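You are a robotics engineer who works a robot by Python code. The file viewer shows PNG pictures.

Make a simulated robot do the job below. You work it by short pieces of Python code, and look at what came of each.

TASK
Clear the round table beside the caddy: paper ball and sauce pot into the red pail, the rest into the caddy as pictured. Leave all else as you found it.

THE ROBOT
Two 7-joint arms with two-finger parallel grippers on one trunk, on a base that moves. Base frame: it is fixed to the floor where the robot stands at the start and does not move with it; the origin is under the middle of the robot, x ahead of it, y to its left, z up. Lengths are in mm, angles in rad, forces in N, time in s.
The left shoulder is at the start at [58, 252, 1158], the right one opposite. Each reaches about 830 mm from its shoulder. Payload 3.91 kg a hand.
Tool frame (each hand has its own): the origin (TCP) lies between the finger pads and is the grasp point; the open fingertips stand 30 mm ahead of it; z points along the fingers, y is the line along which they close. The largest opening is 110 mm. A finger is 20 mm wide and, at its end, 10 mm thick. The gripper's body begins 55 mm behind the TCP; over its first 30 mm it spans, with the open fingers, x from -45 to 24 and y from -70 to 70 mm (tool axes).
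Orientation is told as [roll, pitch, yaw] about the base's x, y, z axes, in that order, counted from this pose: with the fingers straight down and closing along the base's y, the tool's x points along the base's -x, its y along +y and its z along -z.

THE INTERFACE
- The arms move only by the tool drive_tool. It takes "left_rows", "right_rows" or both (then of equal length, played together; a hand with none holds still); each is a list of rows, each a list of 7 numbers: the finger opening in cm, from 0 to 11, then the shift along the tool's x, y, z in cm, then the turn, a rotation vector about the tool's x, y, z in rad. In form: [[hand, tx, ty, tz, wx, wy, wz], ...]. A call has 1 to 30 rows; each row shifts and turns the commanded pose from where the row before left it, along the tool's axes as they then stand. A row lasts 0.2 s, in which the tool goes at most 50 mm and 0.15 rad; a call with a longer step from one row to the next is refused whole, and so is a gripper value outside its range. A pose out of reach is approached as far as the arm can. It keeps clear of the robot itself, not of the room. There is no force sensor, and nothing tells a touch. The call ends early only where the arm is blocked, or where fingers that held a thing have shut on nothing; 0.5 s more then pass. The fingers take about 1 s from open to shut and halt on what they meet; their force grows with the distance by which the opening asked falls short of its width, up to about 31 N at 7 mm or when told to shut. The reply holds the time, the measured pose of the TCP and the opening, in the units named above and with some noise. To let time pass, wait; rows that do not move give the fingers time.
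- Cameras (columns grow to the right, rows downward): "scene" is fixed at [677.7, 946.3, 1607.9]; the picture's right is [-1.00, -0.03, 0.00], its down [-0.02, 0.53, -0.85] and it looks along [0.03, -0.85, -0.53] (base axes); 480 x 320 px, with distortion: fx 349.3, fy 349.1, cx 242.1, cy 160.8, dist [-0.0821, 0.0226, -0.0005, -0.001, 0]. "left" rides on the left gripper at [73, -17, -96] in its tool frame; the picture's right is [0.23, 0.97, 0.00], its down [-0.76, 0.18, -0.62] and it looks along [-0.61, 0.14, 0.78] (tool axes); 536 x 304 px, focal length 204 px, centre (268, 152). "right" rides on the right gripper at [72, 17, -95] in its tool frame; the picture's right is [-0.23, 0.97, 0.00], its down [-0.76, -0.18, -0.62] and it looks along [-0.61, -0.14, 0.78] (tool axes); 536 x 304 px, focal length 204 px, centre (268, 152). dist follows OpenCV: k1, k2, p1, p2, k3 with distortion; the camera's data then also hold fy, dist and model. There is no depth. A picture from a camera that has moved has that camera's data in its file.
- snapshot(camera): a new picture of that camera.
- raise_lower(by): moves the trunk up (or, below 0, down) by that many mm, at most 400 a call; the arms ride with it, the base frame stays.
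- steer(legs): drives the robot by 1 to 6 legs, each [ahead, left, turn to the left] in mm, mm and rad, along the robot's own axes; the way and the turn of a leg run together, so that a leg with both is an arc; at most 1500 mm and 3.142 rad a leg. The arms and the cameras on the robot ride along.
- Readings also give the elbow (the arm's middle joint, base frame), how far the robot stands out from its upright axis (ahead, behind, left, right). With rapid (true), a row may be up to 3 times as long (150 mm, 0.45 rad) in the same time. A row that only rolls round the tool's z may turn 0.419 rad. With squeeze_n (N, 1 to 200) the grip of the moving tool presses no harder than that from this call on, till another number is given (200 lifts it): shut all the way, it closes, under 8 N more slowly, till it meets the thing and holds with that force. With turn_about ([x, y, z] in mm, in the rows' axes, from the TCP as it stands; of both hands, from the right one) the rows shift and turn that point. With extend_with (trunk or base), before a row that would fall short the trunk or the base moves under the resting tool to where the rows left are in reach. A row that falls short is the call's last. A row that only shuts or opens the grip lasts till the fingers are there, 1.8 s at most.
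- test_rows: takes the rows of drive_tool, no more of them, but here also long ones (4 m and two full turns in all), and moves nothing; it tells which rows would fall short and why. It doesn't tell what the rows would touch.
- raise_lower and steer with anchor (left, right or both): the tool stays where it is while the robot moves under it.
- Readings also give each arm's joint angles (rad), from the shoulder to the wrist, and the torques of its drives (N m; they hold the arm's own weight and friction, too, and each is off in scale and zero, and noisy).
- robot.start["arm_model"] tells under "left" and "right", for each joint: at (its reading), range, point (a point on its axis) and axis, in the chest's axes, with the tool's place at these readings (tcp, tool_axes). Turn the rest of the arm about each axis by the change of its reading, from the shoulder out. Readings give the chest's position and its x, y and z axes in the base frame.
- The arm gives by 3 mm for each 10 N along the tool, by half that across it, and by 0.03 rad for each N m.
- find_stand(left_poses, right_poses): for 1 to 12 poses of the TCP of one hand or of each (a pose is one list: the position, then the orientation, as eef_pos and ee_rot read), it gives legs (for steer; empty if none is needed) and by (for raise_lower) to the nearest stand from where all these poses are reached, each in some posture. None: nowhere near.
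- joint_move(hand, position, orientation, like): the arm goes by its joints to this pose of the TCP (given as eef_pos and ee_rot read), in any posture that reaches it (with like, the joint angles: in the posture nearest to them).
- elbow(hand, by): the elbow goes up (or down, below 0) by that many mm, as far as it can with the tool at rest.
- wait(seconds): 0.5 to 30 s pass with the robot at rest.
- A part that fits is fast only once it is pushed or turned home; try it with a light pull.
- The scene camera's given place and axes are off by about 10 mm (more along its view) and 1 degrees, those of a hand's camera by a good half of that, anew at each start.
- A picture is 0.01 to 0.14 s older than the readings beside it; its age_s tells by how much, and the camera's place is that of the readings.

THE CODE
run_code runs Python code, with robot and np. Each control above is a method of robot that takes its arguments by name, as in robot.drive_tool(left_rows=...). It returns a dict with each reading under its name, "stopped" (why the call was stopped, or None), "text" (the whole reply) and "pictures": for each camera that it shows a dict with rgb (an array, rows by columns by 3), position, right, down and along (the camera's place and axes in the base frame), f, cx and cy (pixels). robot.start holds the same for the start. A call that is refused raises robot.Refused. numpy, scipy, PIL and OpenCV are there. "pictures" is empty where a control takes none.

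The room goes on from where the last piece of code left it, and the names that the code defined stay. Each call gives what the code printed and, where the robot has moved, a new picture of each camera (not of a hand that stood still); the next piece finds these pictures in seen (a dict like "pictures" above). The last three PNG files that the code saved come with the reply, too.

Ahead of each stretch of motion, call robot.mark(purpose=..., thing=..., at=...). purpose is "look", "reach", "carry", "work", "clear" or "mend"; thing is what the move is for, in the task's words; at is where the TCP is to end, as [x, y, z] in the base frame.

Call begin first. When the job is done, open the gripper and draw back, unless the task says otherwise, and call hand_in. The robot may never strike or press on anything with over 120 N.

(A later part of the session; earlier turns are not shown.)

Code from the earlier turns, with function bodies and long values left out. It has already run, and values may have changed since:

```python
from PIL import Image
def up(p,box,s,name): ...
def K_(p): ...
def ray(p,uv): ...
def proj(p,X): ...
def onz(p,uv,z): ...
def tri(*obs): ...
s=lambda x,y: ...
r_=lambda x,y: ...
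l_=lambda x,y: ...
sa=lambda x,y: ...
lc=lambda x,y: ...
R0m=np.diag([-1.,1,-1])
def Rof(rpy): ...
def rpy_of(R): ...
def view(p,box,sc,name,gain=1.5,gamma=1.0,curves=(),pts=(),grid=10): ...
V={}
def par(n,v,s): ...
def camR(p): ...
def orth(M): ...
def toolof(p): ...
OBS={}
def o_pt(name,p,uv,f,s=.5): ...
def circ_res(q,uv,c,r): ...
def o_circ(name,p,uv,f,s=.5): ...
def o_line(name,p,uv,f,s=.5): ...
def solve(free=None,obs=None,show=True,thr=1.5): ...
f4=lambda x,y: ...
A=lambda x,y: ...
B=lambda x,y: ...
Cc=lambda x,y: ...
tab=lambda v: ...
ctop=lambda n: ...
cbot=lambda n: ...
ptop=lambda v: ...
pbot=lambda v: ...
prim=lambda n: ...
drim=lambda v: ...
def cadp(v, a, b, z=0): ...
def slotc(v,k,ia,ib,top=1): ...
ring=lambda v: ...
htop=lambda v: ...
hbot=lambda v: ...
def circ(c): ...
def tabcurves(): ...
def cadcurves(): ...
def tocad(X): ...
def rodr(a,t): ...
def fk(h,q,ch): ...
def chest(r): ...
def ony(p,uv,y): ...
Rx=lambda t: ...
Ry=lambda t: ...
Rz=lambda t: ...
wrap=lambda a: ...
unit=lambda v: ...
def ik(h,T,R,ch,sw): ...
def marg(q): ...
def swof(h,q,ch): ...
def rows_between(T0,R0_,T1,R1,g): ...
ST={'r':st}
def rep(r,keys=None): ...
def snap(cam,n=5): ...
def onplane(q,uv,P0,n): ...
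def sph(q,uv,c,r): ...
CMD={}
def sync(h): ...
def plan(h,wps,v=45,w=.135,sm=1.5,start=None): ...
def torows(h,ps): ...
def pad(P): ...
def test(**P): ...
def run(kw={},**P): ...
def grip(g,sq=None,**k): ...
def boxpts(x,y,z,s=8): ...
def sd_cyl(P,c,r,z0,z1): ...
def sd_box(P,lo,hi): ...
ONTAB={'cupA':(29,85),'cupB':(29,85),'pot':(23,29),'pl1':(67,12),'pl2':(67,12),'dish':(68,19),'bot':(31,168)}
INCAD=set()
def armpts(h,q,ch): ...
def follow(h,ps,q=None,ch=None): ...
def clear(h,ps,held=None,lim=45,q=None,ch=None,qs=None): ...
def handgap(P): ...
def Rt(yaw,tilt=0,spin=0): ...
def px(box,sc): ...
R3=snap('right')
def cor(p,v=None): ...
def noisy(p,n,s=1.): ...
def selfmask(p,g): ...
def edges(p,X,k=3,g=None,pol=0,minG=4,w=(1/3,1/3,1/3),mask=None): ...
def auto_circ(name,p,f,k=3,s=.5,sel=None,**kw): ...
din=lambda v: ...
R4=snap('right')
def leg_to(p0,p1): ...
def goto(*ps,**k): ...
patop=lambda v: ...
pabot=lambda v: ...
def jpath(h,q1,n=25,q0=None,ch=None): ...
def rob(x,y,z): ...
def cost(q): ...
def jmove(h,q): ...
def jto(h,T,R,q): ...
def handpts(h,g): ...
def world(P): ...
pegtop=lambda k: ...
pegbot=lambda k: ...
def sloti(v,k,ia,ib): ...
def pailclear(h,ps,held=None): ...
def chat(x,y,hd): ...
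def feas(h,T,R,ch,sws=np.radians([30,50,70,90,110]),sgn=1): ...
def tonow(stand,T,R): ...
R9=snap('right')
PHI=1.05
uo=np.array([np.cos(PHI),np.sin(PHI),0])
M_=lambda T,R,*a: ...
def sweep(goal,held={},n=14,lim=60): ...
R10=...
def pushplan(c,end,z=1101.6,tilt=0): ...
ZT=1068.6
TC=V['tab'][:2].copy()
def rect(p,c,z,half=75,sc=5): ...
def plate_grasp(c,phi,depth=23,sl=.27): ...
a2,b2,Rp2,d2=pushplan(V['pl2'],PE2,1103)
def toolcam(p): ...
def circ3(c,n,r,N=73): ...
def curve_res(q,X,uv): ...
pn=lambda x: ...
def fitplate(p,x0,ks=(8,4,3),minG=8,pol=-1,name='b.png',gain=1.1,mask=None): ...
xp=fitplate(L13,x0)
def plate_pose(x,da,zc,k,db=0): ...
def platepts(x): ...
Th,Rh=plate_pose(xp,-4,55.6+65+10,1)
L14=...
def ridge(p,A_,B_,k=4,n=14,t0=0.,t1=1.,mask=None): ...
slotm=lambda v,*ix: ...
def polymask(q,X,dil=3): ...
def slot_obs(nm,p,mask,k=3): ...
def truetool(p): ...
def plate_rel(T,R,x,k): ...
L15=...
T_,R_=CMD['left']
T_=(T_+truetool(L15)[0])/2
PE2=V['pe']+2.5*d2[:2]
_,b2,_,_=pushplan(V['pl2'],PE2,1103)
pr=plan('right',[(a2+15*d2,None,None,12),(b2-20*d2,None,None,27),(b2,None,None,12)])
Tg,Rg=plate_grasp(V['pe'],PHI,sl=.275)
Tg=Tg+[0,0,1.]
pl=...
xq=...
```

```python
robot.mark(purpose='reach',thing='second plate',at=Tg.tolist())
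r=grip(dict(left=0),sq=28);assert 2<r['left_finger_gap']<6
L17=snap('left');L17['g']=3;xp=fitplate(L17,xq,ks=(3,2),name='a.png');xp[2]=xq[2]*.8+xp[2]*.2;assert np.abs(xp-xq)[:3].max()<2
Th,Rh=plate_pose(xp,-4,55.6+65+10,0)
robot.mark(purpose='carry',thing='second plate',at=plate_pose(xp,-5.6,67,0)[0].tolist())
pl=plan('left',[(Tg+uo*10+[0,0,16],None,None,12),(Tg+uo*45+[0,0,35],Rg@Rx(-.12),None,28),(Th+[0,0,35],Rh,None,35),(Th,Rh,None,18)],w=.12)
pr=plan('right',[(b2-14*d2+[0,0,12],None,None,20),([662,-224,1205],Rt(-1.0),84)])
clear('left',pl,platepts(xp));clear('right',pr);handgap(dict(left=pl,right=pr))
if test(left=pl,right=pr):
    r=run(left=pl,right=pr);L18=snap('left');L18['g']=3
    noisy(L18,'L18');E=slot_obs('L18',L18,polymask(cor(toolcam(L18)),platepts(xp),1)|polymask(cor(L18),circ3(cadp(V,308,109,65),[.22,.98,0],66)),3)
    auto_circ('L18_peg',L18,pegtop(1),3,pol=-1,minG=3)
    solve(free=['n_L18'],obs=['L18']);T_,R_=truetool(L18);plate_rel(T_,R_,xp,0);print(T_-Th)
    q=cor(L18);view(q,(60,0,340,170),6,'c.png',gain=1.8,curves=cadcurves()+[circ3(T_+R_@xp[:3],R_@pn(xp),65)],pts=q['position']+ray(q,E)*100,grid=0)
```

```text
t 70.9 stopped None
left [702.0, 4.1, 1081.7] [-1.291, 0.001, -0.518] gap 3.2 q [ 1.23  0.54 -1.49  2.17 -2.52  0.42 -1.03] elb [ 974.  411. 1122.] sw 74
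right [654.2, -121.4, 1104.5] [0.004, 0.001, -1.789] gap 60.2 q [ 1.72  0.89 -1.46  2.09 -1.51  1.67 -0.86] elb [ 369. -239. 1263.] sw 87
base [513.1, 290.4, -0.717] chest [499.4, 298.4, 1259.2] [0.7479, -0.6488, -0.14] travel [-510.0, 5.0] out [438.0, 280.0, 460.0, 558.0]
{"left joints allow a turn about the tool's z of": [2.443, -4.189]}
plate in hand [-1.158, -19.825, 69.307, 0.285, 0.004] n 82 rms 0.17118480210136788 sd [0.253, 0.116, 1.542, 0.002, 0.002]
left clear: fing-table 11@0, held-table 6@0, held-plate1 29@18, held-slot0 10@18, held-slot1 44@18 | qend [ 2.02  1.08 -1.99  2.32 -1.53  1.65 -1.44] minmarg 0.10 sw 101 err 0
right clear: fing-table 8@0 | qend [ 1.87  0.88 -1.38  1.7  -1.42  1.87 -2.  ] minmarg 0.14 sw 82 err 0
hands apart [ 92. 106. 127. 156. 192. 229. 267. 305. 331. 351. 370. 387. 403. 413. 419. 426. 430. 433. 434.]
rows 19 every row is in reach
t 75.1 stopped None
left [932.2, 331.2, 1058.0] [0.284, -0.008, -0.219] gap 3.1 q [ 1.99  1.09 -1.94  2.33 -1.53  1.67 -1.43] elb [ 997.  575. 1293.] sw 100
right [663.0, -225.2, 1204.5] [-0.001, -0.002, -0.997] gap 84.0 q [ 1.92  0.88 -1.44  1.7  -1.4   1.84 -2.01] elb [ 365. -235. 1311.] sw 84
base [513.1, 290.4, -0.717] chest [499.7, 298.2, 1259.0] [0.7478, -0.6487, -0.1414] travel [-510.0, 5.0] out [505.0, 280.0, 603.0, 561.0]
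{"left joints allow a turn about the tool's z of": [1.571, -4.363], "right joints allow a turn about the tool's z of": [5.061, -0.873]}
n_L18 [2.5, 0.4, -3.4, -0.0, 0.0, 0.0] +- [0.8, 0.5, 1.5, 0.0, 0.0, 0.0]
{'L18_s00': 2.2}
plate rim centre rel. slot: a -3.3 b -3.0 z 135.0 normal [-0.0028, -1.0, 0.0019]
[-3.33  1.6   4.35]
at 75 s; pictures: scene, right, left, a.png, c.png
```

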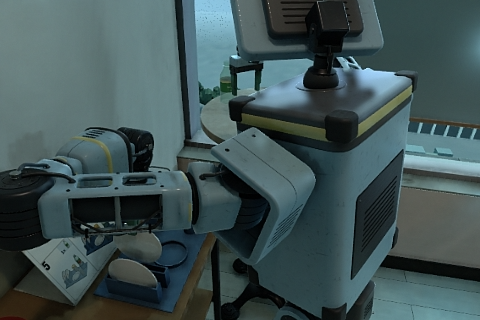

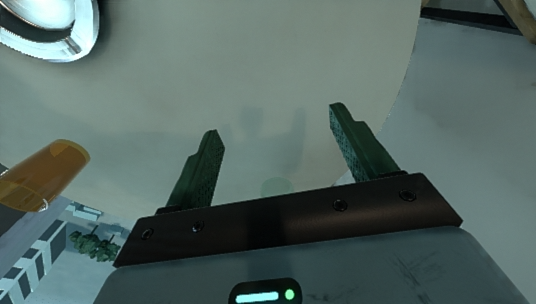

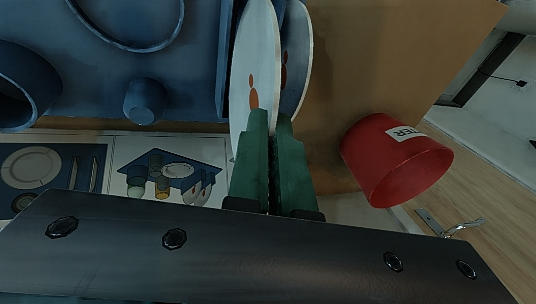

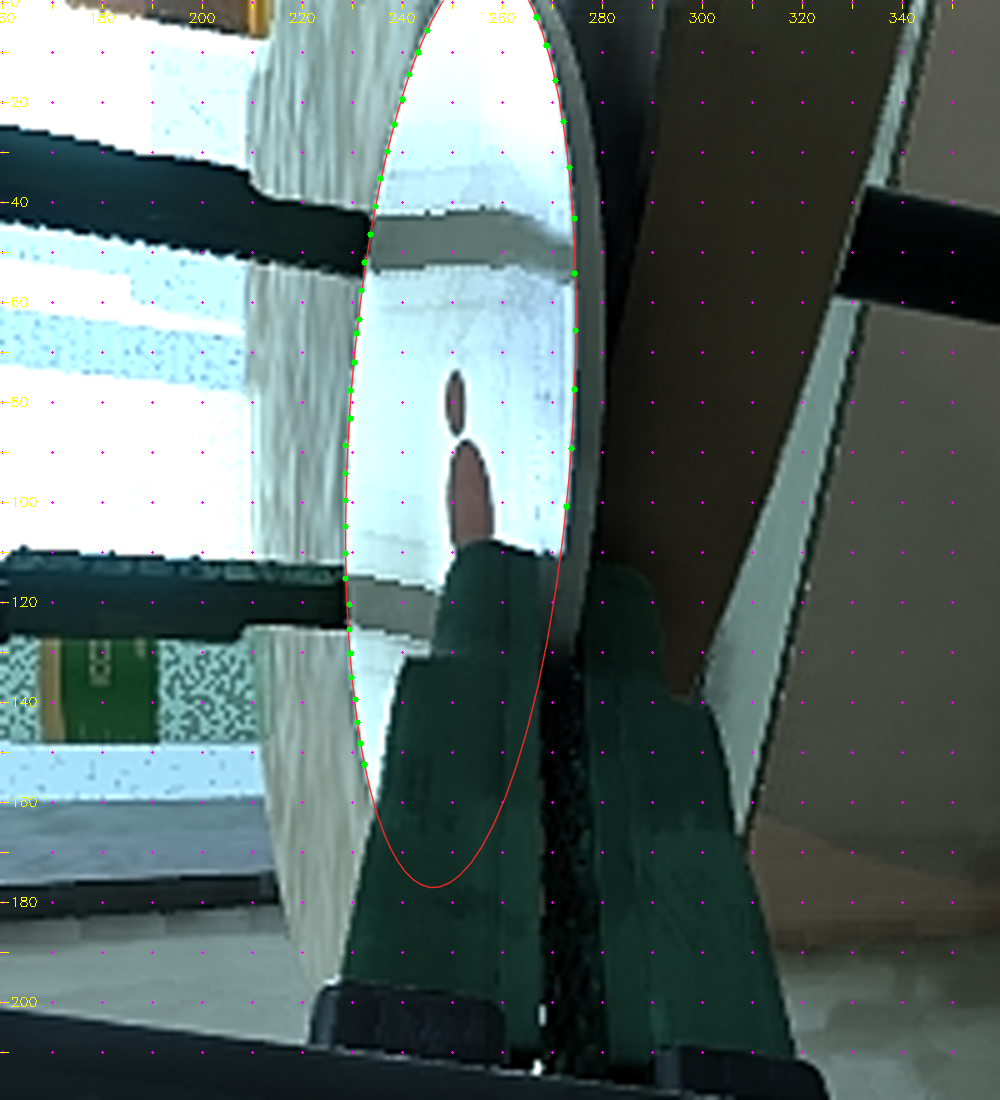

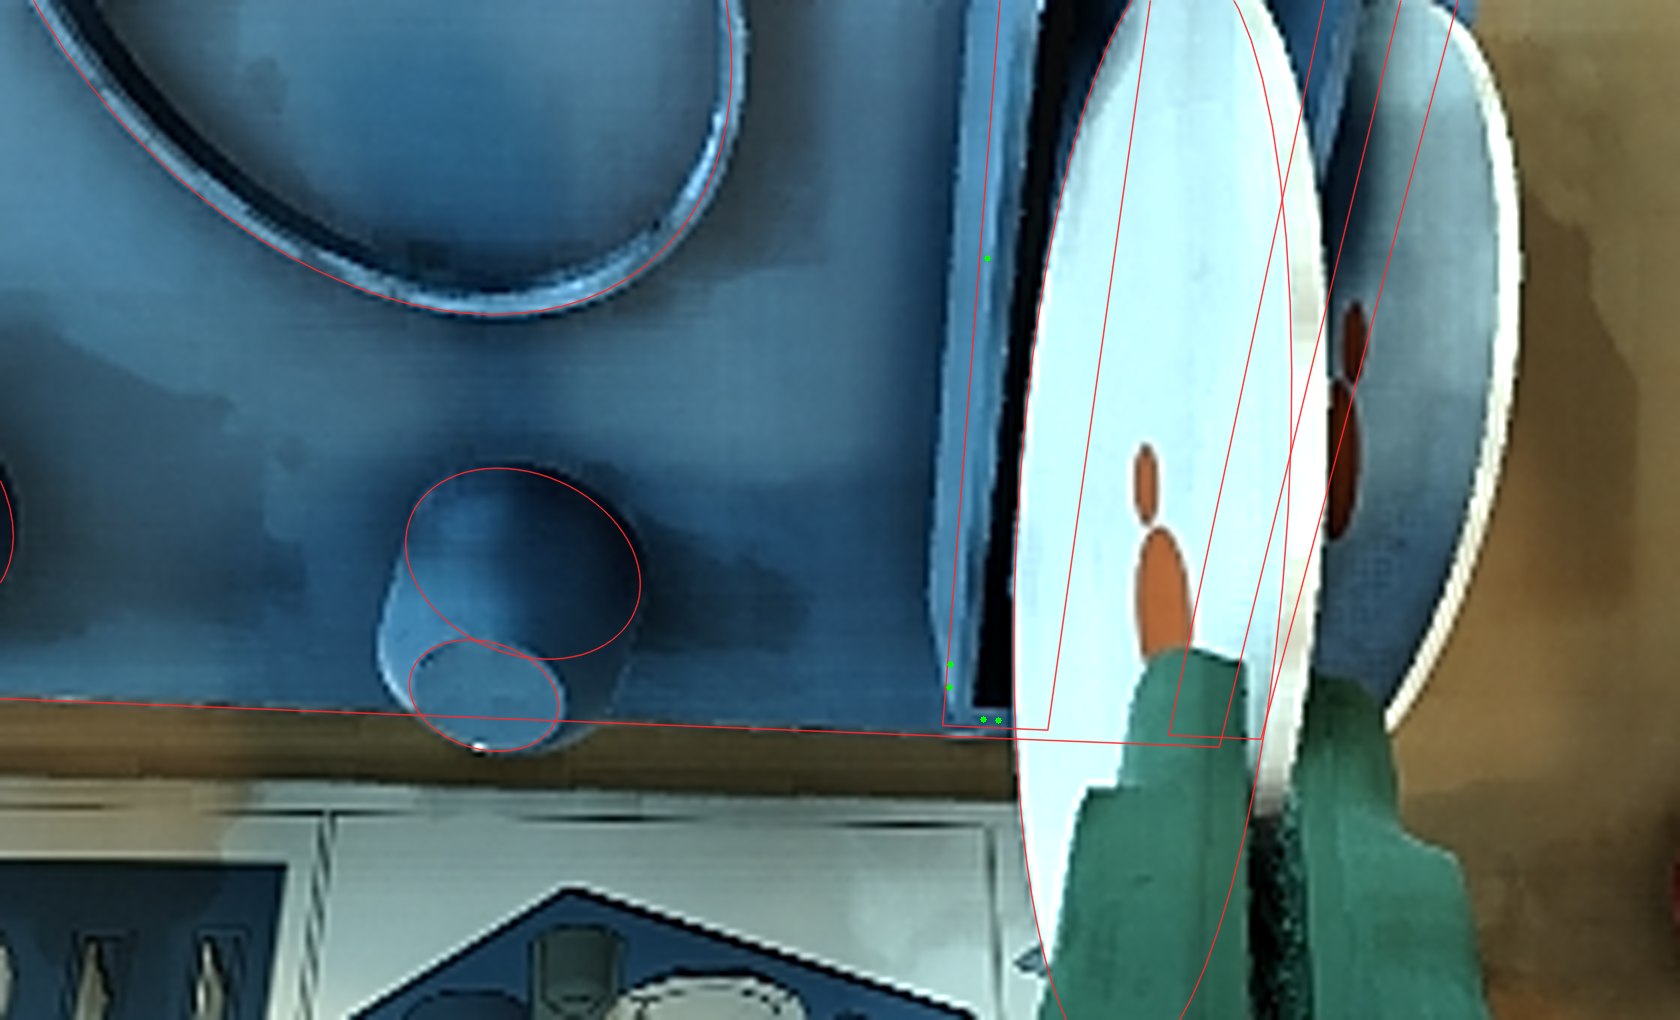

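```python
for k in[k for k in OBS if k.startswith('L18_s')]: del OBS[k]
f=px((60,0),6)
o_line('L18_in',L18,f([(1044,3),(1031,130),(1016,275),(997,470),(974,700)]),lambda v:(sloti(v,0,0,0),sloti(v,0,0,1)),.4)
o_pt('L18_ic',L18,f((973,707)),lambda v:sloti(v,0,0,1),.4);o_pt('L18_oc',L18,f((947,729)),lambda v:slotc(v,0,0,1),.6)
par('rw',[1.6],.5)
ringo=lambda v:[*cadp(v,*v['ring'][:3]),v['ring'][3]+v['rw'][0]];ringi=lambda v:[*cadp(v,*v['ring'][:3]),v['ring'][3]-v['rw'][0]]
for nm,p in(('L14',L14),('L15',L15),('L18',L18)):
    print(len(auto_circ(nm+'_ro',p,ringo,4,pol=-1,minG=5)),len(auto_circ(nm+'_ri',p,ringi,4,pol=1,minG=5)))
e=edges(L18,np.linspace(cadp(V,90,V['cadd'][1]),cadp(V,240,V['cadd'][1]),20),3,w=(-1,0,1),minG=8);e=e[np.abs(e[:,0]-144)>22];o_line('L18_back',L18,e,lambda v:(cadp(v,0,v['cadd'][1]),cadp(v,300,v['cadd'][1])))
print(len(slot_obs('R9',R9,None,3)),len(auto_circ('R9_ro',R9,ringo,3,pol=-1,minG=4)),len(auto_circ('R9_ri',R9,ringi,3,pol=1,minG=4)),[len(auto_circ(f'R9_p{k}',R9,pegtop(k),2.5,pol=-1,minG=3)) for k in(0,1)])
solve(show=['left','cad','slot','wall','n_L14','n_L15','n_L18','n_R9','peg','ring','rw','hold']);T_,R_=truetool(L18);plate_rel(T_,R_,xp,0);print(T_-Th,ST['r']['left_eef_pos']-Th)
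S18=snap('scene',8)
q=cor(L18);view(q,(0,0,340,170),5,'c.png',gain=1.8,curves=cadcurves()+[circ3(T_+R_@xp[:3],R_@pn(xp),65)],grid=0);view(cor(S18),(90,220,190,320),8,'a.png',gain=2,curves=[circ3(T_+R_@(xp[:3]-1.5*pn(xp)),R_@pn(xp),65)]+cadcurves())
```

```text
29 29
22 23
34 34
49 48 68 [73, 72]
left [0.1662, -0.8834, 12.4616, 0.0033, -0.0024, 0.0112] +- [0.233, 0.485, 0.661, 0.002, 0.001, 0.001]
cad [771.33, 101.818, 854.179, -0.221] +- [0.823, 1.25, 0.968, 0.002]
ring [162.6, 73.7, 9.7, 49.4] +- [1.2, 0.6, 0.8, 0.2]
slot [263.4, 313.2, 38.1, 179.5, 22.5, 55.9] +- [1.2, 1.2, 0.7, 0.7, 0.2, 0.5]
hold [46.6, 170.0, 53.4, 35.4] +- [1.3, 0.8, 1.0, 0.3]
peg [45.7, 54.1, 167.8, 179.1, 53.2, 22.5] +- [1.2, 0.6, 1.2, 0.7, 0.7, 0.4]
wall [3.8] +- [0.2]
n_R9 [0.5, -0.1, 0.4, 0.0, 0.0, -0.0] +- [0.7, 0.7, 0.7, 0.0, 0.0, 0.0]
n_L14 [-0.2, 0.0, 0.5, -0.0, 0.0, 0.0] +- [0.5, 0.5, 0.6, 0.0, 0.0, 0.0]
n_L15 [0.5, -1.1, 0.5, 0.0, 0.0, -0.0] +- [0.5, 0.6, 0.6, 0.0, 0.0, 0.0]
n_L18 [-0.4, 0.0, -0.0, -0.0, 0.0, -0.0] +- [0.6, 0.6, 0.7, 0.0, 0.0, 0.0]
rw [1.7] +- [0.1]
{'dishL': 1.6, 'ceL': 2.3, 'dinR3': 1.8, 'dinR2': 2.1}
plate rim centre rel. slot: a -5.1 b -0.6 z 130.9 normal [-0.0007, -1.0, 0.0026]
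[-1.29 -0.4   0.9 ] [-0.98  0.3   2.85]
at 75 s; pictures: c.png, a.png
```

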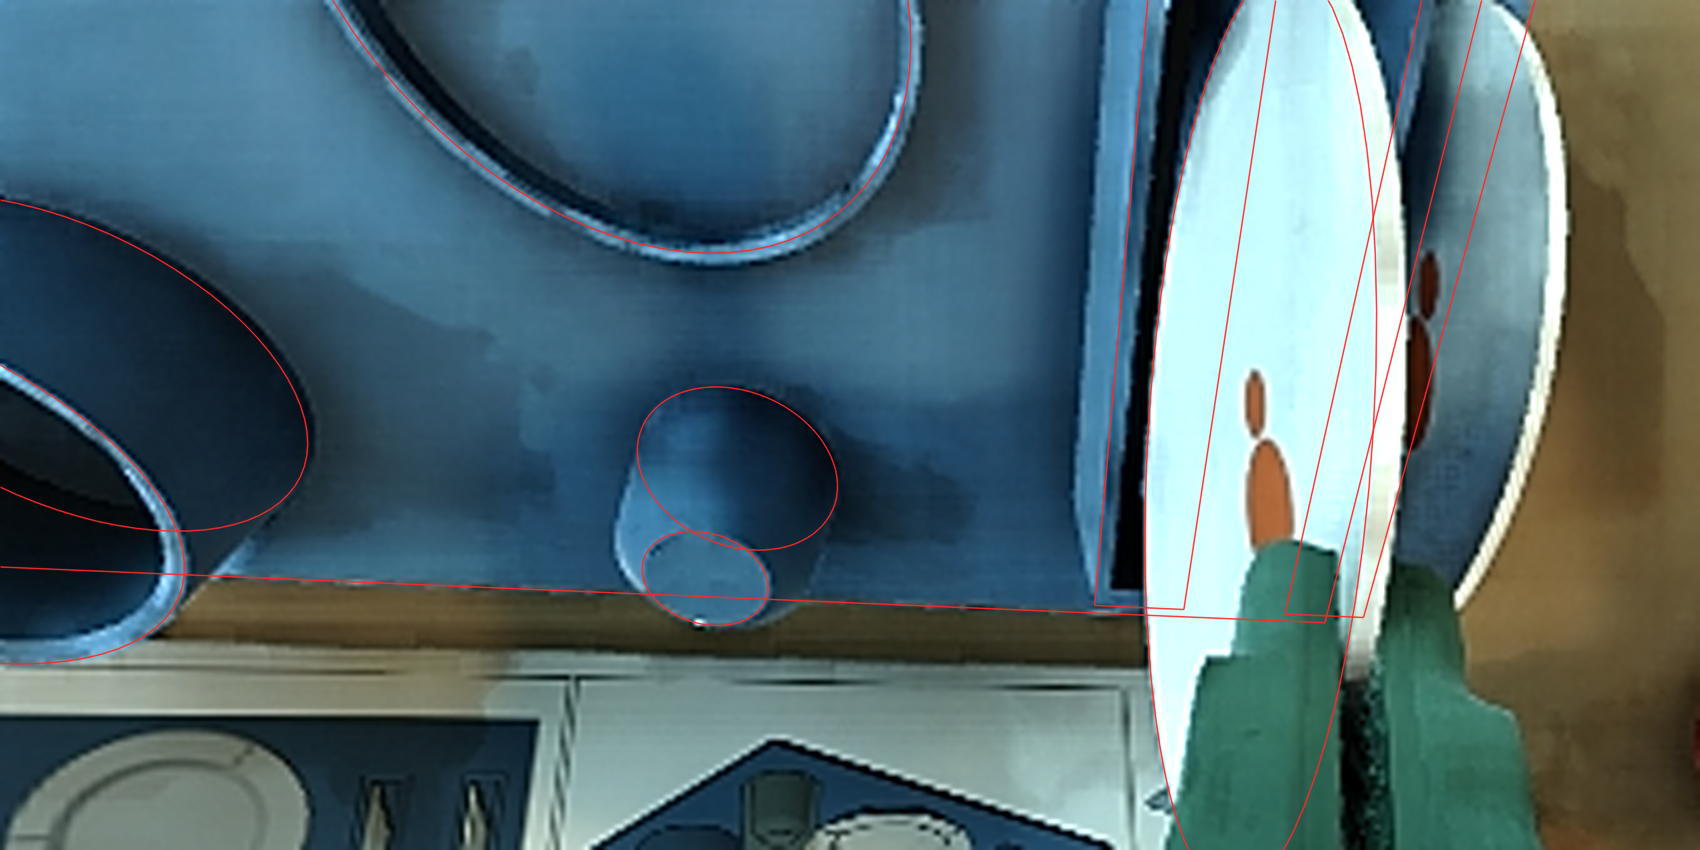

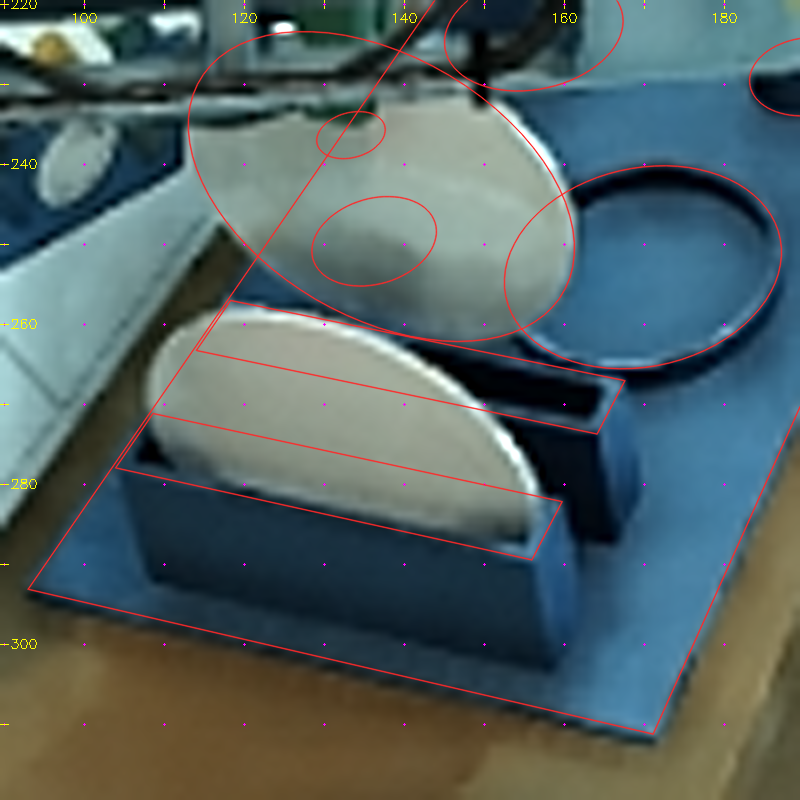

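```python
CMD['left']=(T_,R_)
pl=plan('left',[(*plate_pose(xp,-4.3,122,0,-.3),None,7),(*plate_pose(xp,-4.6,110,0,-.3),None,10),(*plate_pose(xp,-5.8,95,0,-.3),None,12),(*plate_pose(xp,-6,66,0,-.3),None,12)])
assert np.linalg.norm(pl[-1][0]-Th)<70
if test(left=pl):
    r=run(left=pl);L19=snap('left');L19['g']=3;S19=snap('scene',6);print(r['left_joint torques'],r['left_eef_pos']-CMD['left'][0])
    T_,R_=CMD['left'];view(cor(L19),(40,0,340,200),5,'c.png',gain=2,curves=cadcurves(),grid=0)
    view(cor(S19),(90,220,190,320),8,'a.png',gain=2,curves=[circ3(T_+R_@(xp[:3]-1.5*pn(xp)),R_@pn(xp),65)])
Image.fromarray(np.clip(np.hstack([rect(p,V['dish'],ZT+17,sc=4) for p in(R3,R10,R4)])*1.4,0,255).astype(np.uint8)).save('b.png')
```

```text
rows 8 every row is in reach
t 77.0 stopped None
left [933.8, 329.9, 991.0] [0.287, 0.001, -0.219] gap 3.1 q [ 1.86  1.05 -2.03  2.28 -1.69  1.55 -1.42] elb [1004.  561. 1271.] sw 103
right [663.0, -225.2, 1204.4] [-0.001, -0.002, -0.997] gap 84.0 q [ 1.92  0.88 -1.44  1.7  -1.4   1.84 -2.01] elb [ 365. -235. 1311.] sw 84
base [513.1, 290.4, -0.717] chest [499.8, 298.1, 1258.9] [0.7477, -0.6487, -0.142] travel [-510.0, 5.0] out [505.0, 280.0, 599.0, 561.0]
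{"left joints allow a turn about the tool's z of": [1.571, -4.363]}
[11.79, -1.41, 7.25, 1.29, 0.26, 0.46, -0.2] [ 1.29  0.68 -0.18]
at 77 s; pictures: scene, left, c.png, a.png, b.png
```

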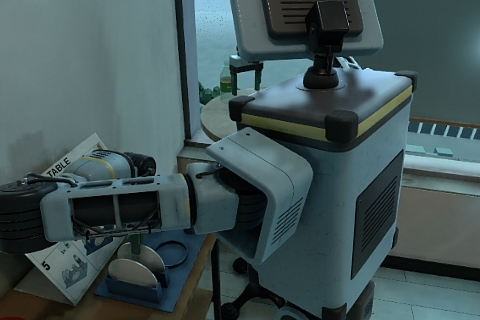

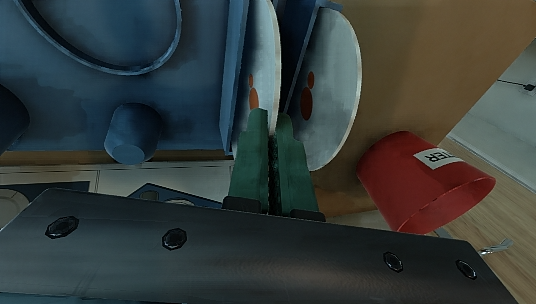

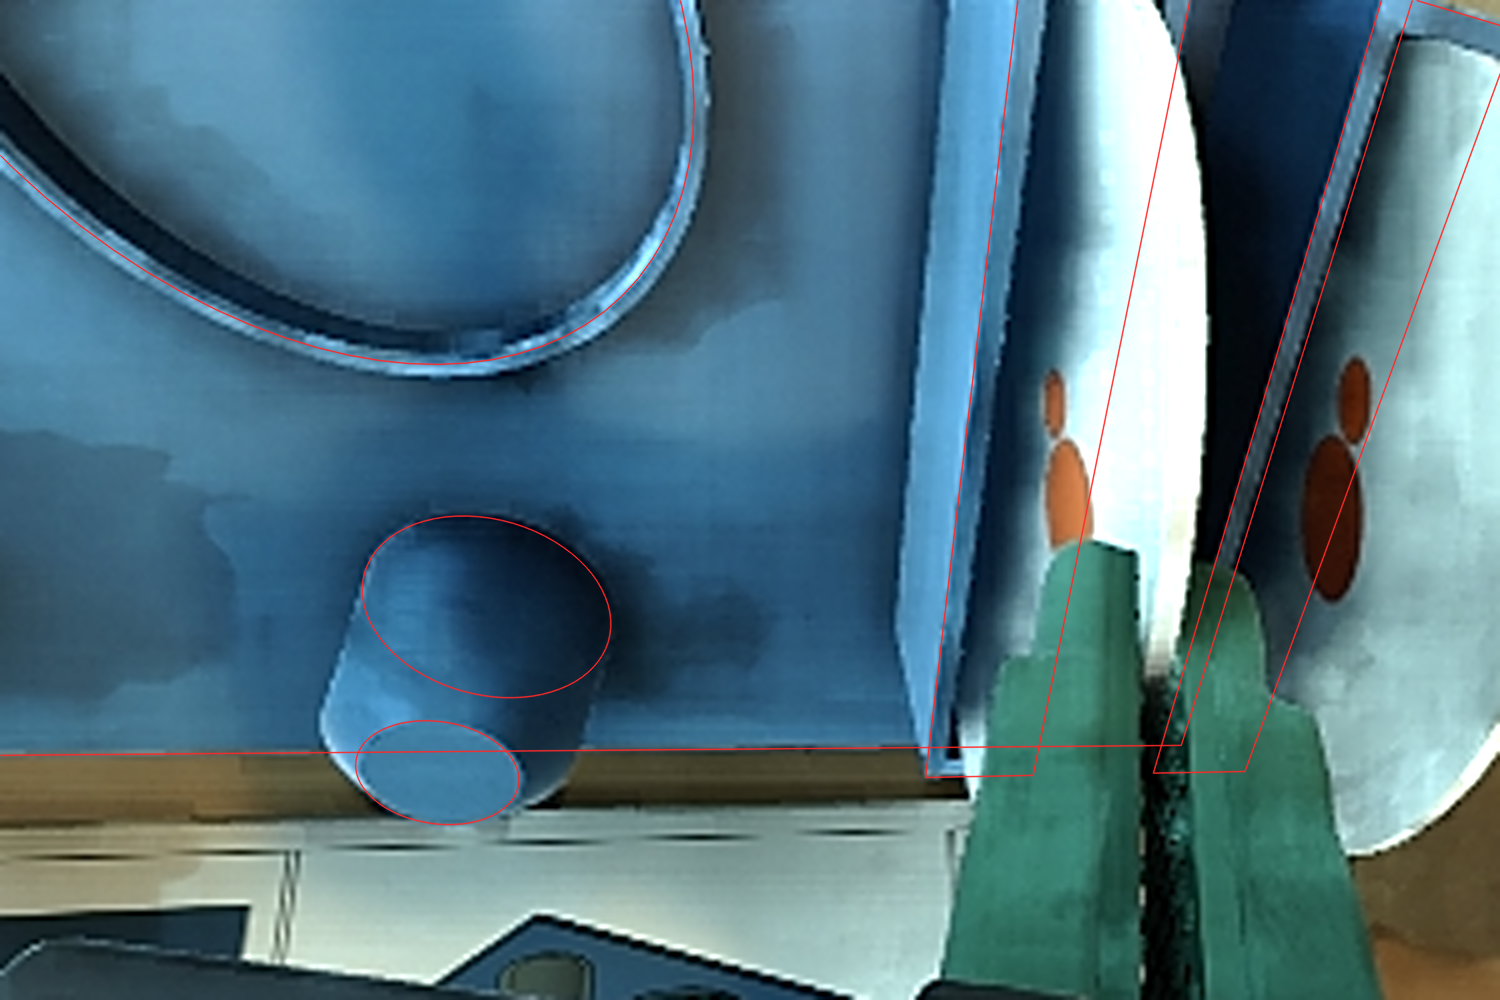

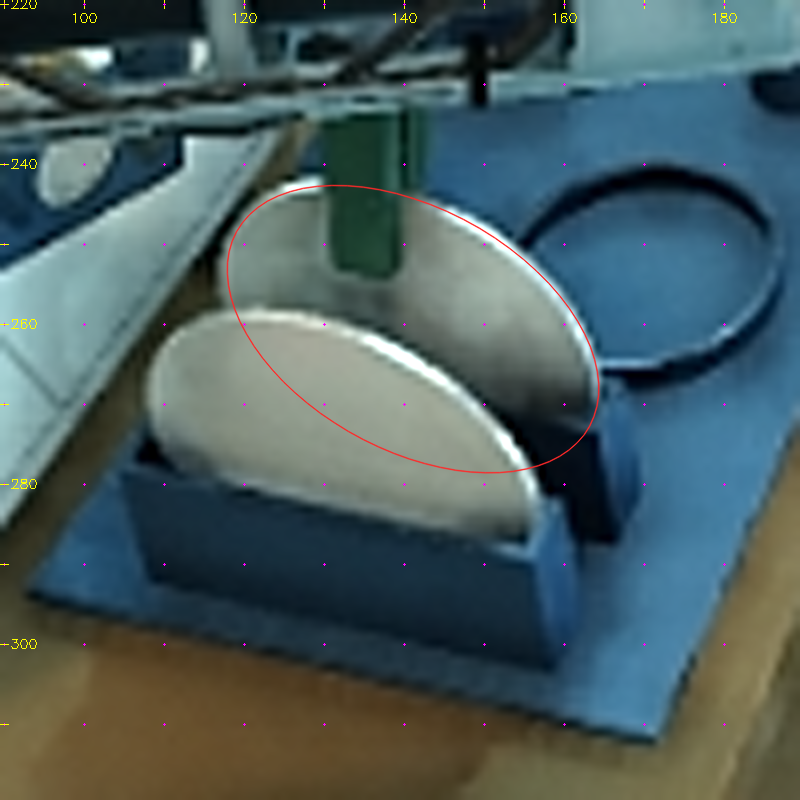

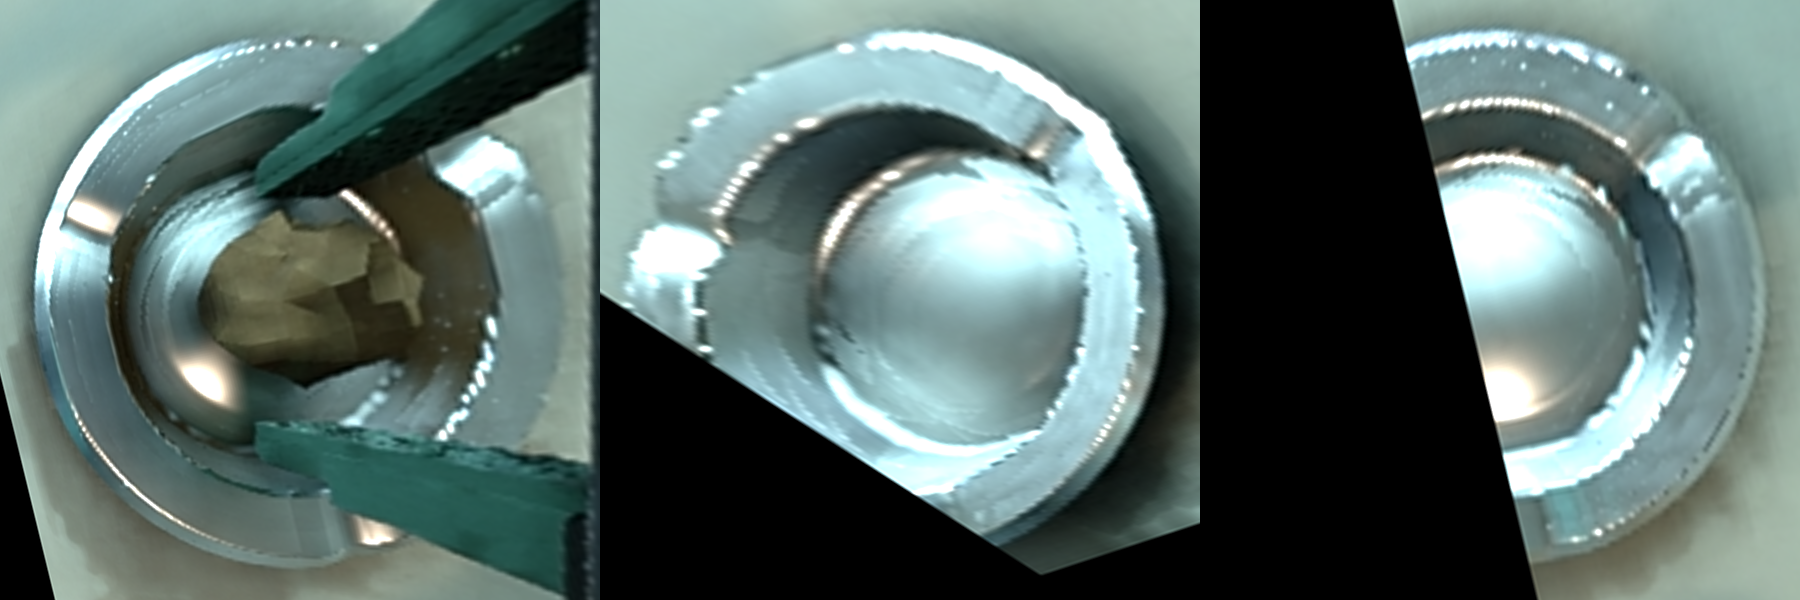

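```python
def Rh_(az,flip=False,pitch=0): return Rz(az+np.pi/2)@Rx(-(np.pi/2-pitch))@R0m@(Rz(np.pi) if flip else np.eye(3))
RC=cadp(V,*V['ring'][:2]);print(RC)
def show(h,T,R,c,sws):
    for sw in sws:
        for q in ik(h,T,R,c,np.radians(sw)):
            if q[1]<1.57: print('   ',sw,q,'m %.2f'%marg(q))
for stand in[(330,250,-.7)]:
    c=chat(*stand)
    for flip in(0,1):
        for phi in(1.15,):
            R=Rh_(phi-np.pi,flip);pe=TC+268*np.array([np.cos(phi),np.sin(phi)]);print('grip',flip,pe);show('left',np.array([*pe,ZT+16])-82*R[:,2],R,c,(15,35,55,75))
        for az in(-.22,-.55):
            R=Rh_(az,flip);print('place',flip,az);show('left',RC+[0,0,17]-82*R[:,2],R,c,(0,15,30,45,60))
```

```text
[878.94 244.28 854.18]
grip 0 [643.31 -42.17]
    15 [ 0.31  0.21 -0.19  2.04  1.5  -1.09  0.67] m 0.48
    15 [ 0.31  0.21 -0.19  2.04 -1.64  1.09 -2.47] m 0.48
    35 [ 0.4   0.48 -0.42  2.04  1.67 -0.78  0.66] m 0.48
    35 [ 0.4   0.48 -0.42  2.04 -1.47  0.78 -2.48] m 0.48
    55 [ 0.59  0.72 -0.73  2.04  1.93 -0.48  0.54] m 0.48
    55 [ 0.59  0.72 -0.73  2.04 -1.21  0.48 -2.6 ] m 0.41
    75 [ 0.93  0.89 -1.17  2.04  2.65 -0.24 -0.03] m 0.21
place 0 -0.22
    0 [-0.31  0.07 -0.14  1.89 -1.77 -0.65 -2.9 ] m 0.10
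    0 [-0.31  0.07 -0.14  1.89  1.38  0.65  0.24] m 0.47
    15 [-0.27  0.27 -0.32  1.89 -1.6  -0.87 -2.93] m 0.07
    15 [-0.27  0.27 -0.32  1.89  1.55  0.87  0.21] m 0.63
    30 [-0.18  0.46 -0.51  1.89 -1.46 -1.09 -2.92] m 0.08
    30 [-0.18  0.46 -0.51  1.89  1.68  1.09  0.22] m 0.63
    45 [-0.04  0.62 -0.75  1.89 -1.33 -1.31 -2.88] m 0.12
    45 [-0.04  0.62 -0.75  1.89  1.81  1.31  0.26] m 0.63
    60 [ 0.17  0.75 -1.04  1.89 -1.2  -1.51 -2.81] m 0.19
    60 [ 0.17  0.75 -1.04  1.89  1.94  1.51  0.33] m 0.49
place 0 -0.55
    0 [-0.35 -0.18  0.32  1.92  2.24 -0.27 -0.68] m 0.22
    0 [-0.35 -0.18  0.32  1.92 -0.91  0.27  2.46] m 0.22
    15 [-0.4   0.02  0.16  1.92  0.15  0.18  1.52] m 0.42
    30 [-0.41  0.23 -0.    1.92 -2.11 -0.32 -2.38] m 0.60
    30 [-0.41  0.23 -0.    1.92  1.03  0.32  0.76] m 0.60
    45 [-0.39  0.43 -0.17  1.92 -1.79 -0.52 -2.58] m 0.42
    45 [-0.39  0.43 -0.17  1.92  1.36  0.52  0.56] m 0.60
    60 [-0.33  0.63 -0.37  1.92 -1.61 -0.74 -2.63] m 0.37
    60 [-0.33  0.63 -0.37  1.92  1.53  0.74  0.51] m 0.60
grip 1 [643.31 -42.17]
    15 [ 0.31  0.21 -0.19  2.04  1.5  -1.09 -2.47] m 0.48
    15 [ 0.31  0.21 -0.19  2.04 -1.64  1.09  0.67] m 0.48
    35 [ 0.4   0.48 -0.42  2.04  1.67 -0.78 -2.48] m 0.48
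    35 [ 0.4   0.48 -0.42  2.04 -1.47  0.78  0.66] m 0.48
    55 [ 0.59  0.72 -0.73  2.04  1.93 -0.48 -2.6 ] m 0.41
    55 [ 0.59  0.72 -0.73  2.04 -1.21  0.48  0.54] m 0.48
    75 [ 0.93  0.89 -1.17  2.04 -0.49  0.24 -0.03] m 0.48
place 1 -0.22
    0 [-0.31  0.07 -0.14  1.89 -1.77 -0.65  0.24] m 0.47
    0 [-0.31  0.07 -0.14  1.89  1.38  0.65 -2.9 ] m 0.10
    15 [-0.27  0.27 -0.32  1.89 -1.6  -0.87  0.21] m 0.63
    15 [-0.27  0.27 -0.32  1.89  1.55  0.87 -2.93] m 0.07
    30 [-0.18  0.46 -0.51  1.89 -1.46 -1.09  0.22] m 0.63
    30 [-0.18  0.46 -0.51  1.89  1.68  1.09 -2.92] m 0.08
    45 [-0.04  0.62 -0.75  1.89 -1.33 -1.31  0.26] m 0.63
    45 [-0.04  0.62 -0.75  1.89  1.81  1.31 -2.88] m 0.12
    60 [ 0.17  0.75 -1.04  1.89 -1.2  -1.51  0.33] m 0.49
    60 [ 0.17  0.75 -1.04  1.89  1.94  1.51 -2.81] m 0.19
place 1 -0.55
    0 [-0.35 -0.18  0.32  1.92  2.24 -0.27  2.46] m 0.22
    0 [-0.35 -0.18  0.32  1.92 -0.91  0.27 -0.68] m 0.22
    15 [-0.4   0.02  0.16  1.92  0.15  0.18 -1.62] m 0.42
    30 [-0.41  0.23 -0.    1.92 -2.11 -0.32  0.76] m 0.60
    30 [-0.41  0.23 -0.    1.92  1.03  0.32 -2.38] m 0.60
    45 [-0.39  0.43 -0.17  1.92 -1.79 -0.52  0.56] m 0.60
    45 [-0.39  0.43 -0.17  1.92  1.36  0.52 -2.58] m 0.42
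    60 [-0.33  0.63 -0.37  1.92 -1.61 -0.74  0.51] m 0.60
    60 [-0.33  0.63 -0.37  1.92  1.53  0.74 -2.63] m 0.37
at 77 s; pictures: none, as the robot has not moved
```

```python
SD=[335,255,-.62];chD=chat(*SD);M_=lambda T,R,*a:(*tonow(SD,T,R),*a)
PHD=1.1;ud=np.array([np.cos(PHD),np.sin(PHD),0]);PD=TC+262*ud[:2]
def dishpush(n=14):
    P0=V['dish'];P1=np.array([582,-197]);w=[]
    for s in np.linspace(0,1,n):
        c=(1-s)**2*P0+2*s*(1-s)*P1+s*s*PD;an=np.radians(14+42*s);dd=np.array([np.cos(an),np.sin(an),0]);w.append((np.array([*c,1104.5])-69.9*dd,Rt(an-np.pi)))
    return w
W_=dishpush();a3=W_[0][0]-9*W_[0][1][:,0]
Rgd=Rh_(PHD-np.pi);Tgd=np.array([*PD,ZT+15.5])+82*ud
AZ=-.42;Rpd=Rh_(AZ);Tpd=RC+[0,0,16]-82*Rpd[:,2]
T_,R_=CMD['left'];op=[(T_,R_,26)]
pl=plan('left',[(T_-R_[:,2]*40,None,None,20),(T_-R_[:,2]*75,R_@Rx(.12),None,35),M_(Tgd+50*ud,Rgd,34)],start=op[0])
pr=plan('right',[M_(a3+[0,0,95],W_[0][1],60)])
INCAD.add('plate0');clear('left',pl);clear('right',pr);test(left=op+pl,right=pr)
rest=plan('left',[M_(Tgd,Rgd),M_(Tgd+[0,0,20]+100*ud,Rgd),M_(Tpd+[0,0,130],Rpd),M_(Tpd,Rpd),M_(Tpd-45*Rpd[:,2],Rpd)],start=pl[-1])
test(left=pl[1::2]+rest)
r2=plan('right',[M_(a3,W_[0][1])]+[M_(*w) for w in W_],start=pr[-1]);test(right=pr+r2)
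for sw in(50,70,90):print(sw,ik('right',a3,W_[0][1],chD,np.radians(sw)),ik('right',a3+[0,0,95],W_[0][1],chD,np.radians(sw)))
```

```text
left clear: fing-plate0 -4@0, fing-plate1 13@0, arm-plate0 35@17, arm-plate1 31@17 | qend [ 0.84  0.81 -0.98  1.9  -0.68  0.54 -3.  ] minmarg 0.00 sw 68 err 0
right clear:  | qend [ 2.05  1.42 -1.47  2.2  -1.26  1.89 -0.03] minmarg 0.12 sw 79 err 0
rows 19 every row is in reach
rows 30 every row is in reach
rows 28 every row is in reach
50 [] []
70 [array([ 0.59,  1.3 , -0.18,  2.29, -1.58,  1.94, -0.06])] []
90 [array([ 2.45,  1.49, -2.2 ,  2.29, -1.46,  1.61, -0.08]), array([-0.69,  1.65,  0.94,  2.29, -1.46,  1.61, -0.08])] [array([ 2.96,  1.36, -2.46,  2.2 , -1.2 ,  1.72, -0.1 ]), array([-0.18,  1.78,  0.68,  2.2 , -1.2 ,  1.72, -0.1 ])]
at 77 s; pictures: scene
```

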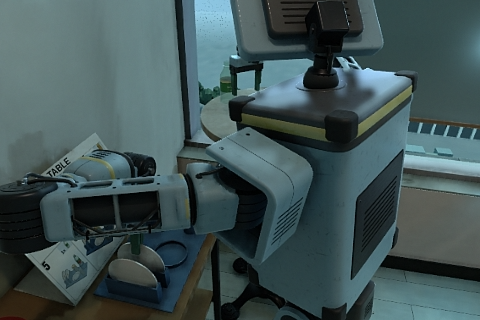

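```python
T_,R_=CMD['left']
pl=plan('left',[(T_-R_[:,2]*40,None,None,20),(T_-R_[:,2]*90+[0,-15,0],R_@Rx(.25),None,35)],start=op[0]);clear('left',pl)
robot.mark(purpose='clear',thing='second plate',at=pl[-1][0].tolist())
assert test(left=op+pl)
r=run(left=op+pl);assert not r['bad']
L20=snap('left');L20['g']=26
m=sweep(SD)
if m>0:
    robot.mark(purpose='reach',thing='ashtray',at=a3.tolist());zl,zr=CMD['left'][0][2],CMD['right'][0][2]
    r=goto(SD)
    for h,z in(('left',zl),('right',zr)):
        T=(CMD[h][0]+ST['r'][h+'_eef_pos'])/2;T[2]=(T[2]+2*z)/3;CMD[h]=(T,CMD[h][1])
    R20=snap('right');R20['g']=84;view(cor(R20),(0,0,536,240),3,'c.png',gain=1.2,curves=[circ(V['tab']),circ(drim(V)),circ(cbot('cupB')(V))])
```

```text
left clear: fing-plate0 -4@0, fing-plate1 13@0 | qend [ 2.    1.12 -1.86  2.32 -1.49  1.5  -1.47] minmarg 0.20 sw 97 err 0
rows 7 every row is in reach
t 79.1 stopped None
left [931.2, 289.3, 1077.9] [0.037, 0.006, -0.216] gap 26.0 q [ 2.    1.12 -1.86  2.3  -1.49  1.5  -1.48] elb [ 992.  583. 1300.] sw 97
right [663.0, -225.2, 1204.2] [-0.001, -0.002, -0.997] gap 84.0 q [ 1.91  0.88 -1.44  1.7  -1.4   1.84 -2.01] elb [ 369. -234. 1309.] sw 84
base [513.1, 290.4, -0.717] chest [498.7, 298.4, 1258.2] [0.7482, -0.6491, -0.1371] travel [-510.0, 5.0] out [505.0, 280.0, 607.0, 561.0]
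{"left joints allow a turn about the tool's z of": [1.396, -4.363]}
sweep: torso-table 29@0.15, torso-trolley 38@0.00
[[-117.87 -138.22    0.1 ]]
t 81.4 stopped None
left [750.4, 296.0, 1078.3] [0.039, 0.004, -0.117] gap 26.0 q [ 2.    1.12 -1.86  2.3  -1.49  1.51 -1.48] elb [ 784.  597. 1299.] sw 97
right [534.2, -242.6, 1204.6] [0.001, 0.0, -0.898] gap 84.0 q [ 1.91  0.88 -1.44  1.7  -1.4   1.84 -2.01] elb [ 239. -283. 1309.] sw 84
base [332.3, 252.3, -0.619] chest [320.1, 261.5, 1260.0] [0.8082, -0.573, -0.1364] travel [-511.0, 4.0] out [505.0, 280.0, 606.0, 562.0]
at 81 s; pictures: scene, right, left, c.png
```

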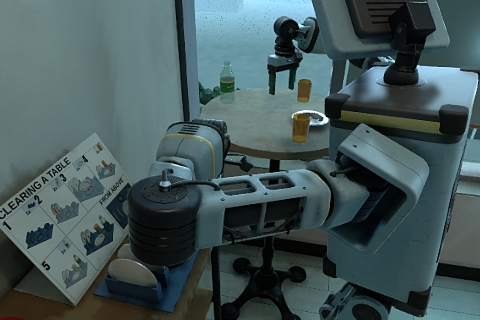

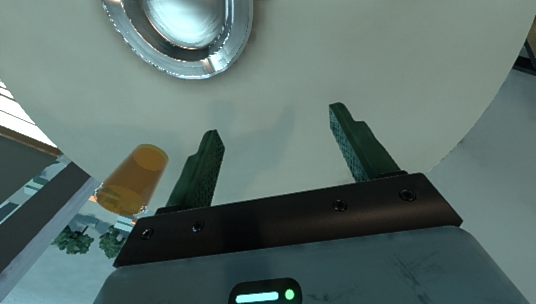

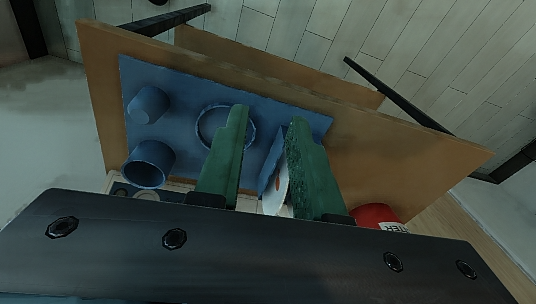

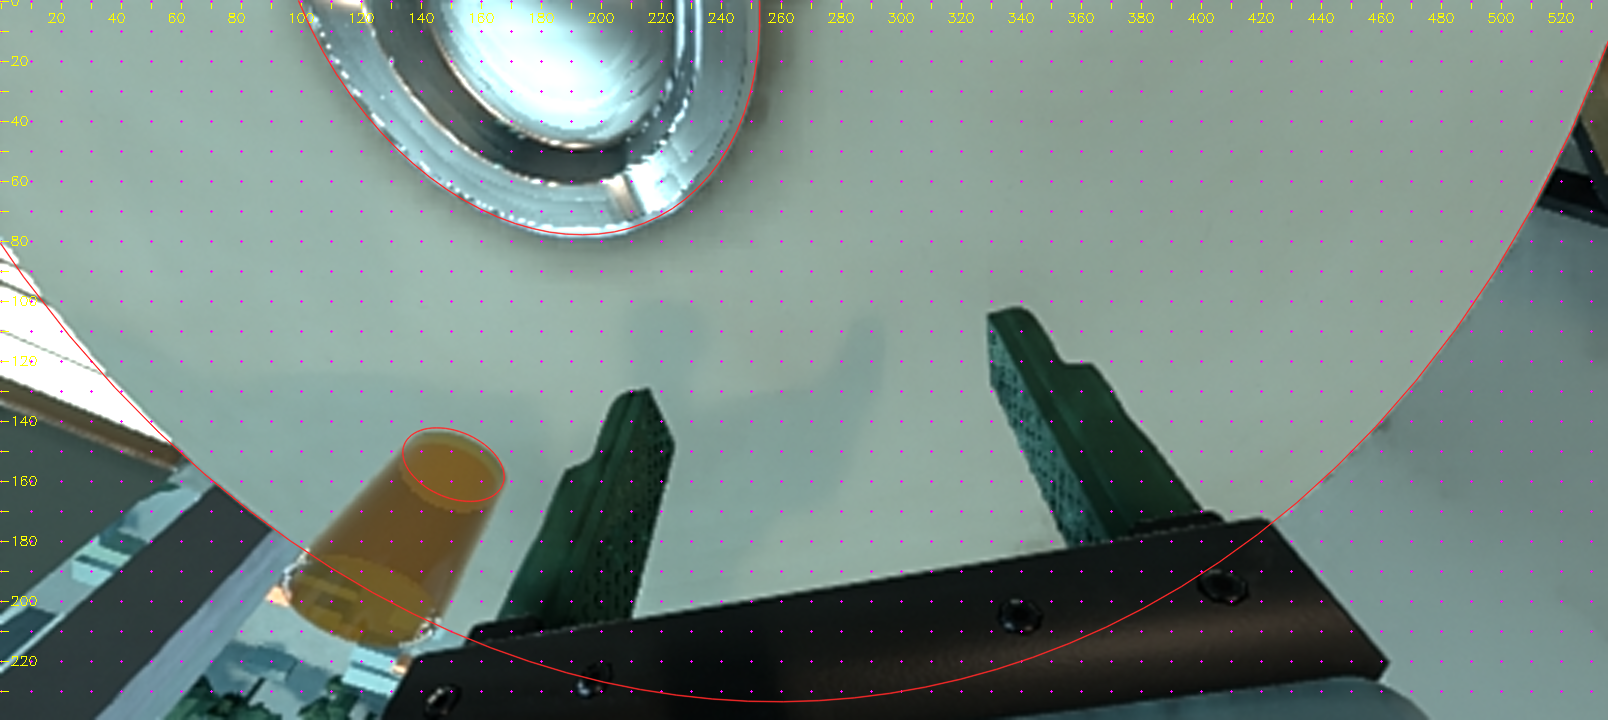

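```python
L21=snap('left');L21['g']=26
def worst(h,ps,lim=30,sws=np.arange(0,131,10)):
    ch=chest(ST['r']);M={}
    for i,(T,R,g) in enumerate(ps):
        for sw in sws:
            Q=ik(h,T,R,ch,np.radians(sw))
            if Q:
                for n,d in world(armpts(h,Q[0],ch)).items():
                    if d.min()-62<M.get(n,(lim,))[0]:M[n]=(round(d.min()-62),i,int(sw))
    print(h,'worst elbow (mm,row,swivel):',M)
pl=plan('left',[(Tgd+50*ud,Rgd,34)])
pr=plan('right',[(a3+[0,0,40],W_[0][1],60),(a3,W_[0][1],None,20)])
clear('left',pl);clear('right',pr);worst('left',pl);worst('right',pr)
if test(left=pl,right=pr):
    r=run(left=pl,right=pr)
    p2=plan('right',[(*W_[0],None,10)]+[(*w,None,22) for w in W_[1:-1]]+[(*W_[-1],None,12)]);ONTAB.pop('dish')
    clear('right',p2,circ3([70,0,20],[0,0,1],67));worst('right',p2);handgap(dict(left=[pl[-1]],right=p2));test(right=p2)
    R21=snap('right');R21['g']=60;view(cor(R21),(0,0,536,240),3,'c.png',gain=1.2,curves=[circ(V['tab']),circ(drim(V))])
```

```text
left clear:  | qend [ 0.83  0.81 -0.97  1.89 -0.69  0.55 -3.  ] minmarg 0.00 sw 67 err 0
right clear: fing-dish 7@18, fing-table 6@18 | qend [ 1.84  1.49 -1.57  2.29 -1.48  1.66 -0.06] minmarg 0.17 sw 87 err 0
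left worst elbow (mm,row,swivel): {}
right worst elbow (mm,row,swivel): {}
rows 19 every row is in reach
t 85.5 stopped None
left [713.3, 63.8, 1085.7] [-1.576, -0.004, -0.473] gap 34.2 q [ 0.84  0.81 -0.98  1.89 -0.67  0.55 -3.02] elb [ 753.  537. 1078.] sw 67
right [349.3, -228.1, 1104.6] [0.005, 0.002, -2.894] gap 60.2 q [ 1.77  1.5  -1.51  2.3  -1.48  1.66 -0.07] elb [  43. -255. 1263.] sw 87
base [332.1, 252.2, -0.619] chest [320.5, 261.7, 1260.0] [0.8081, -0.5729, -0.1367] travel [-511.0, 4.0] out [457.0, 280.0, 554.0, 650.0]
{"left joints allow a turn about the tool's z of": [0.349, -6.283], "right joints allow a turn about the tool's z of": [2.967, -2.793]}
right clear: fing-table 6@0, held-table 16@0, held-cupA 27@7, body-cupA 37@10 | qend [ 1.76  0.58 -1.53  1.77 -1.52  1.63 -0.4 ] minmarg 0.22 sw 89 err 0
right worst elbow (mm,row,swivel): {}
hands apart [356. 345. 330. 314. 297. 280. 263. 245. 227. 209. 191. 173. 155. 138. 126. 117. 114.]
rows 17 every row is in reach
at 86 s; pictures: scene, right, left, c.png
```

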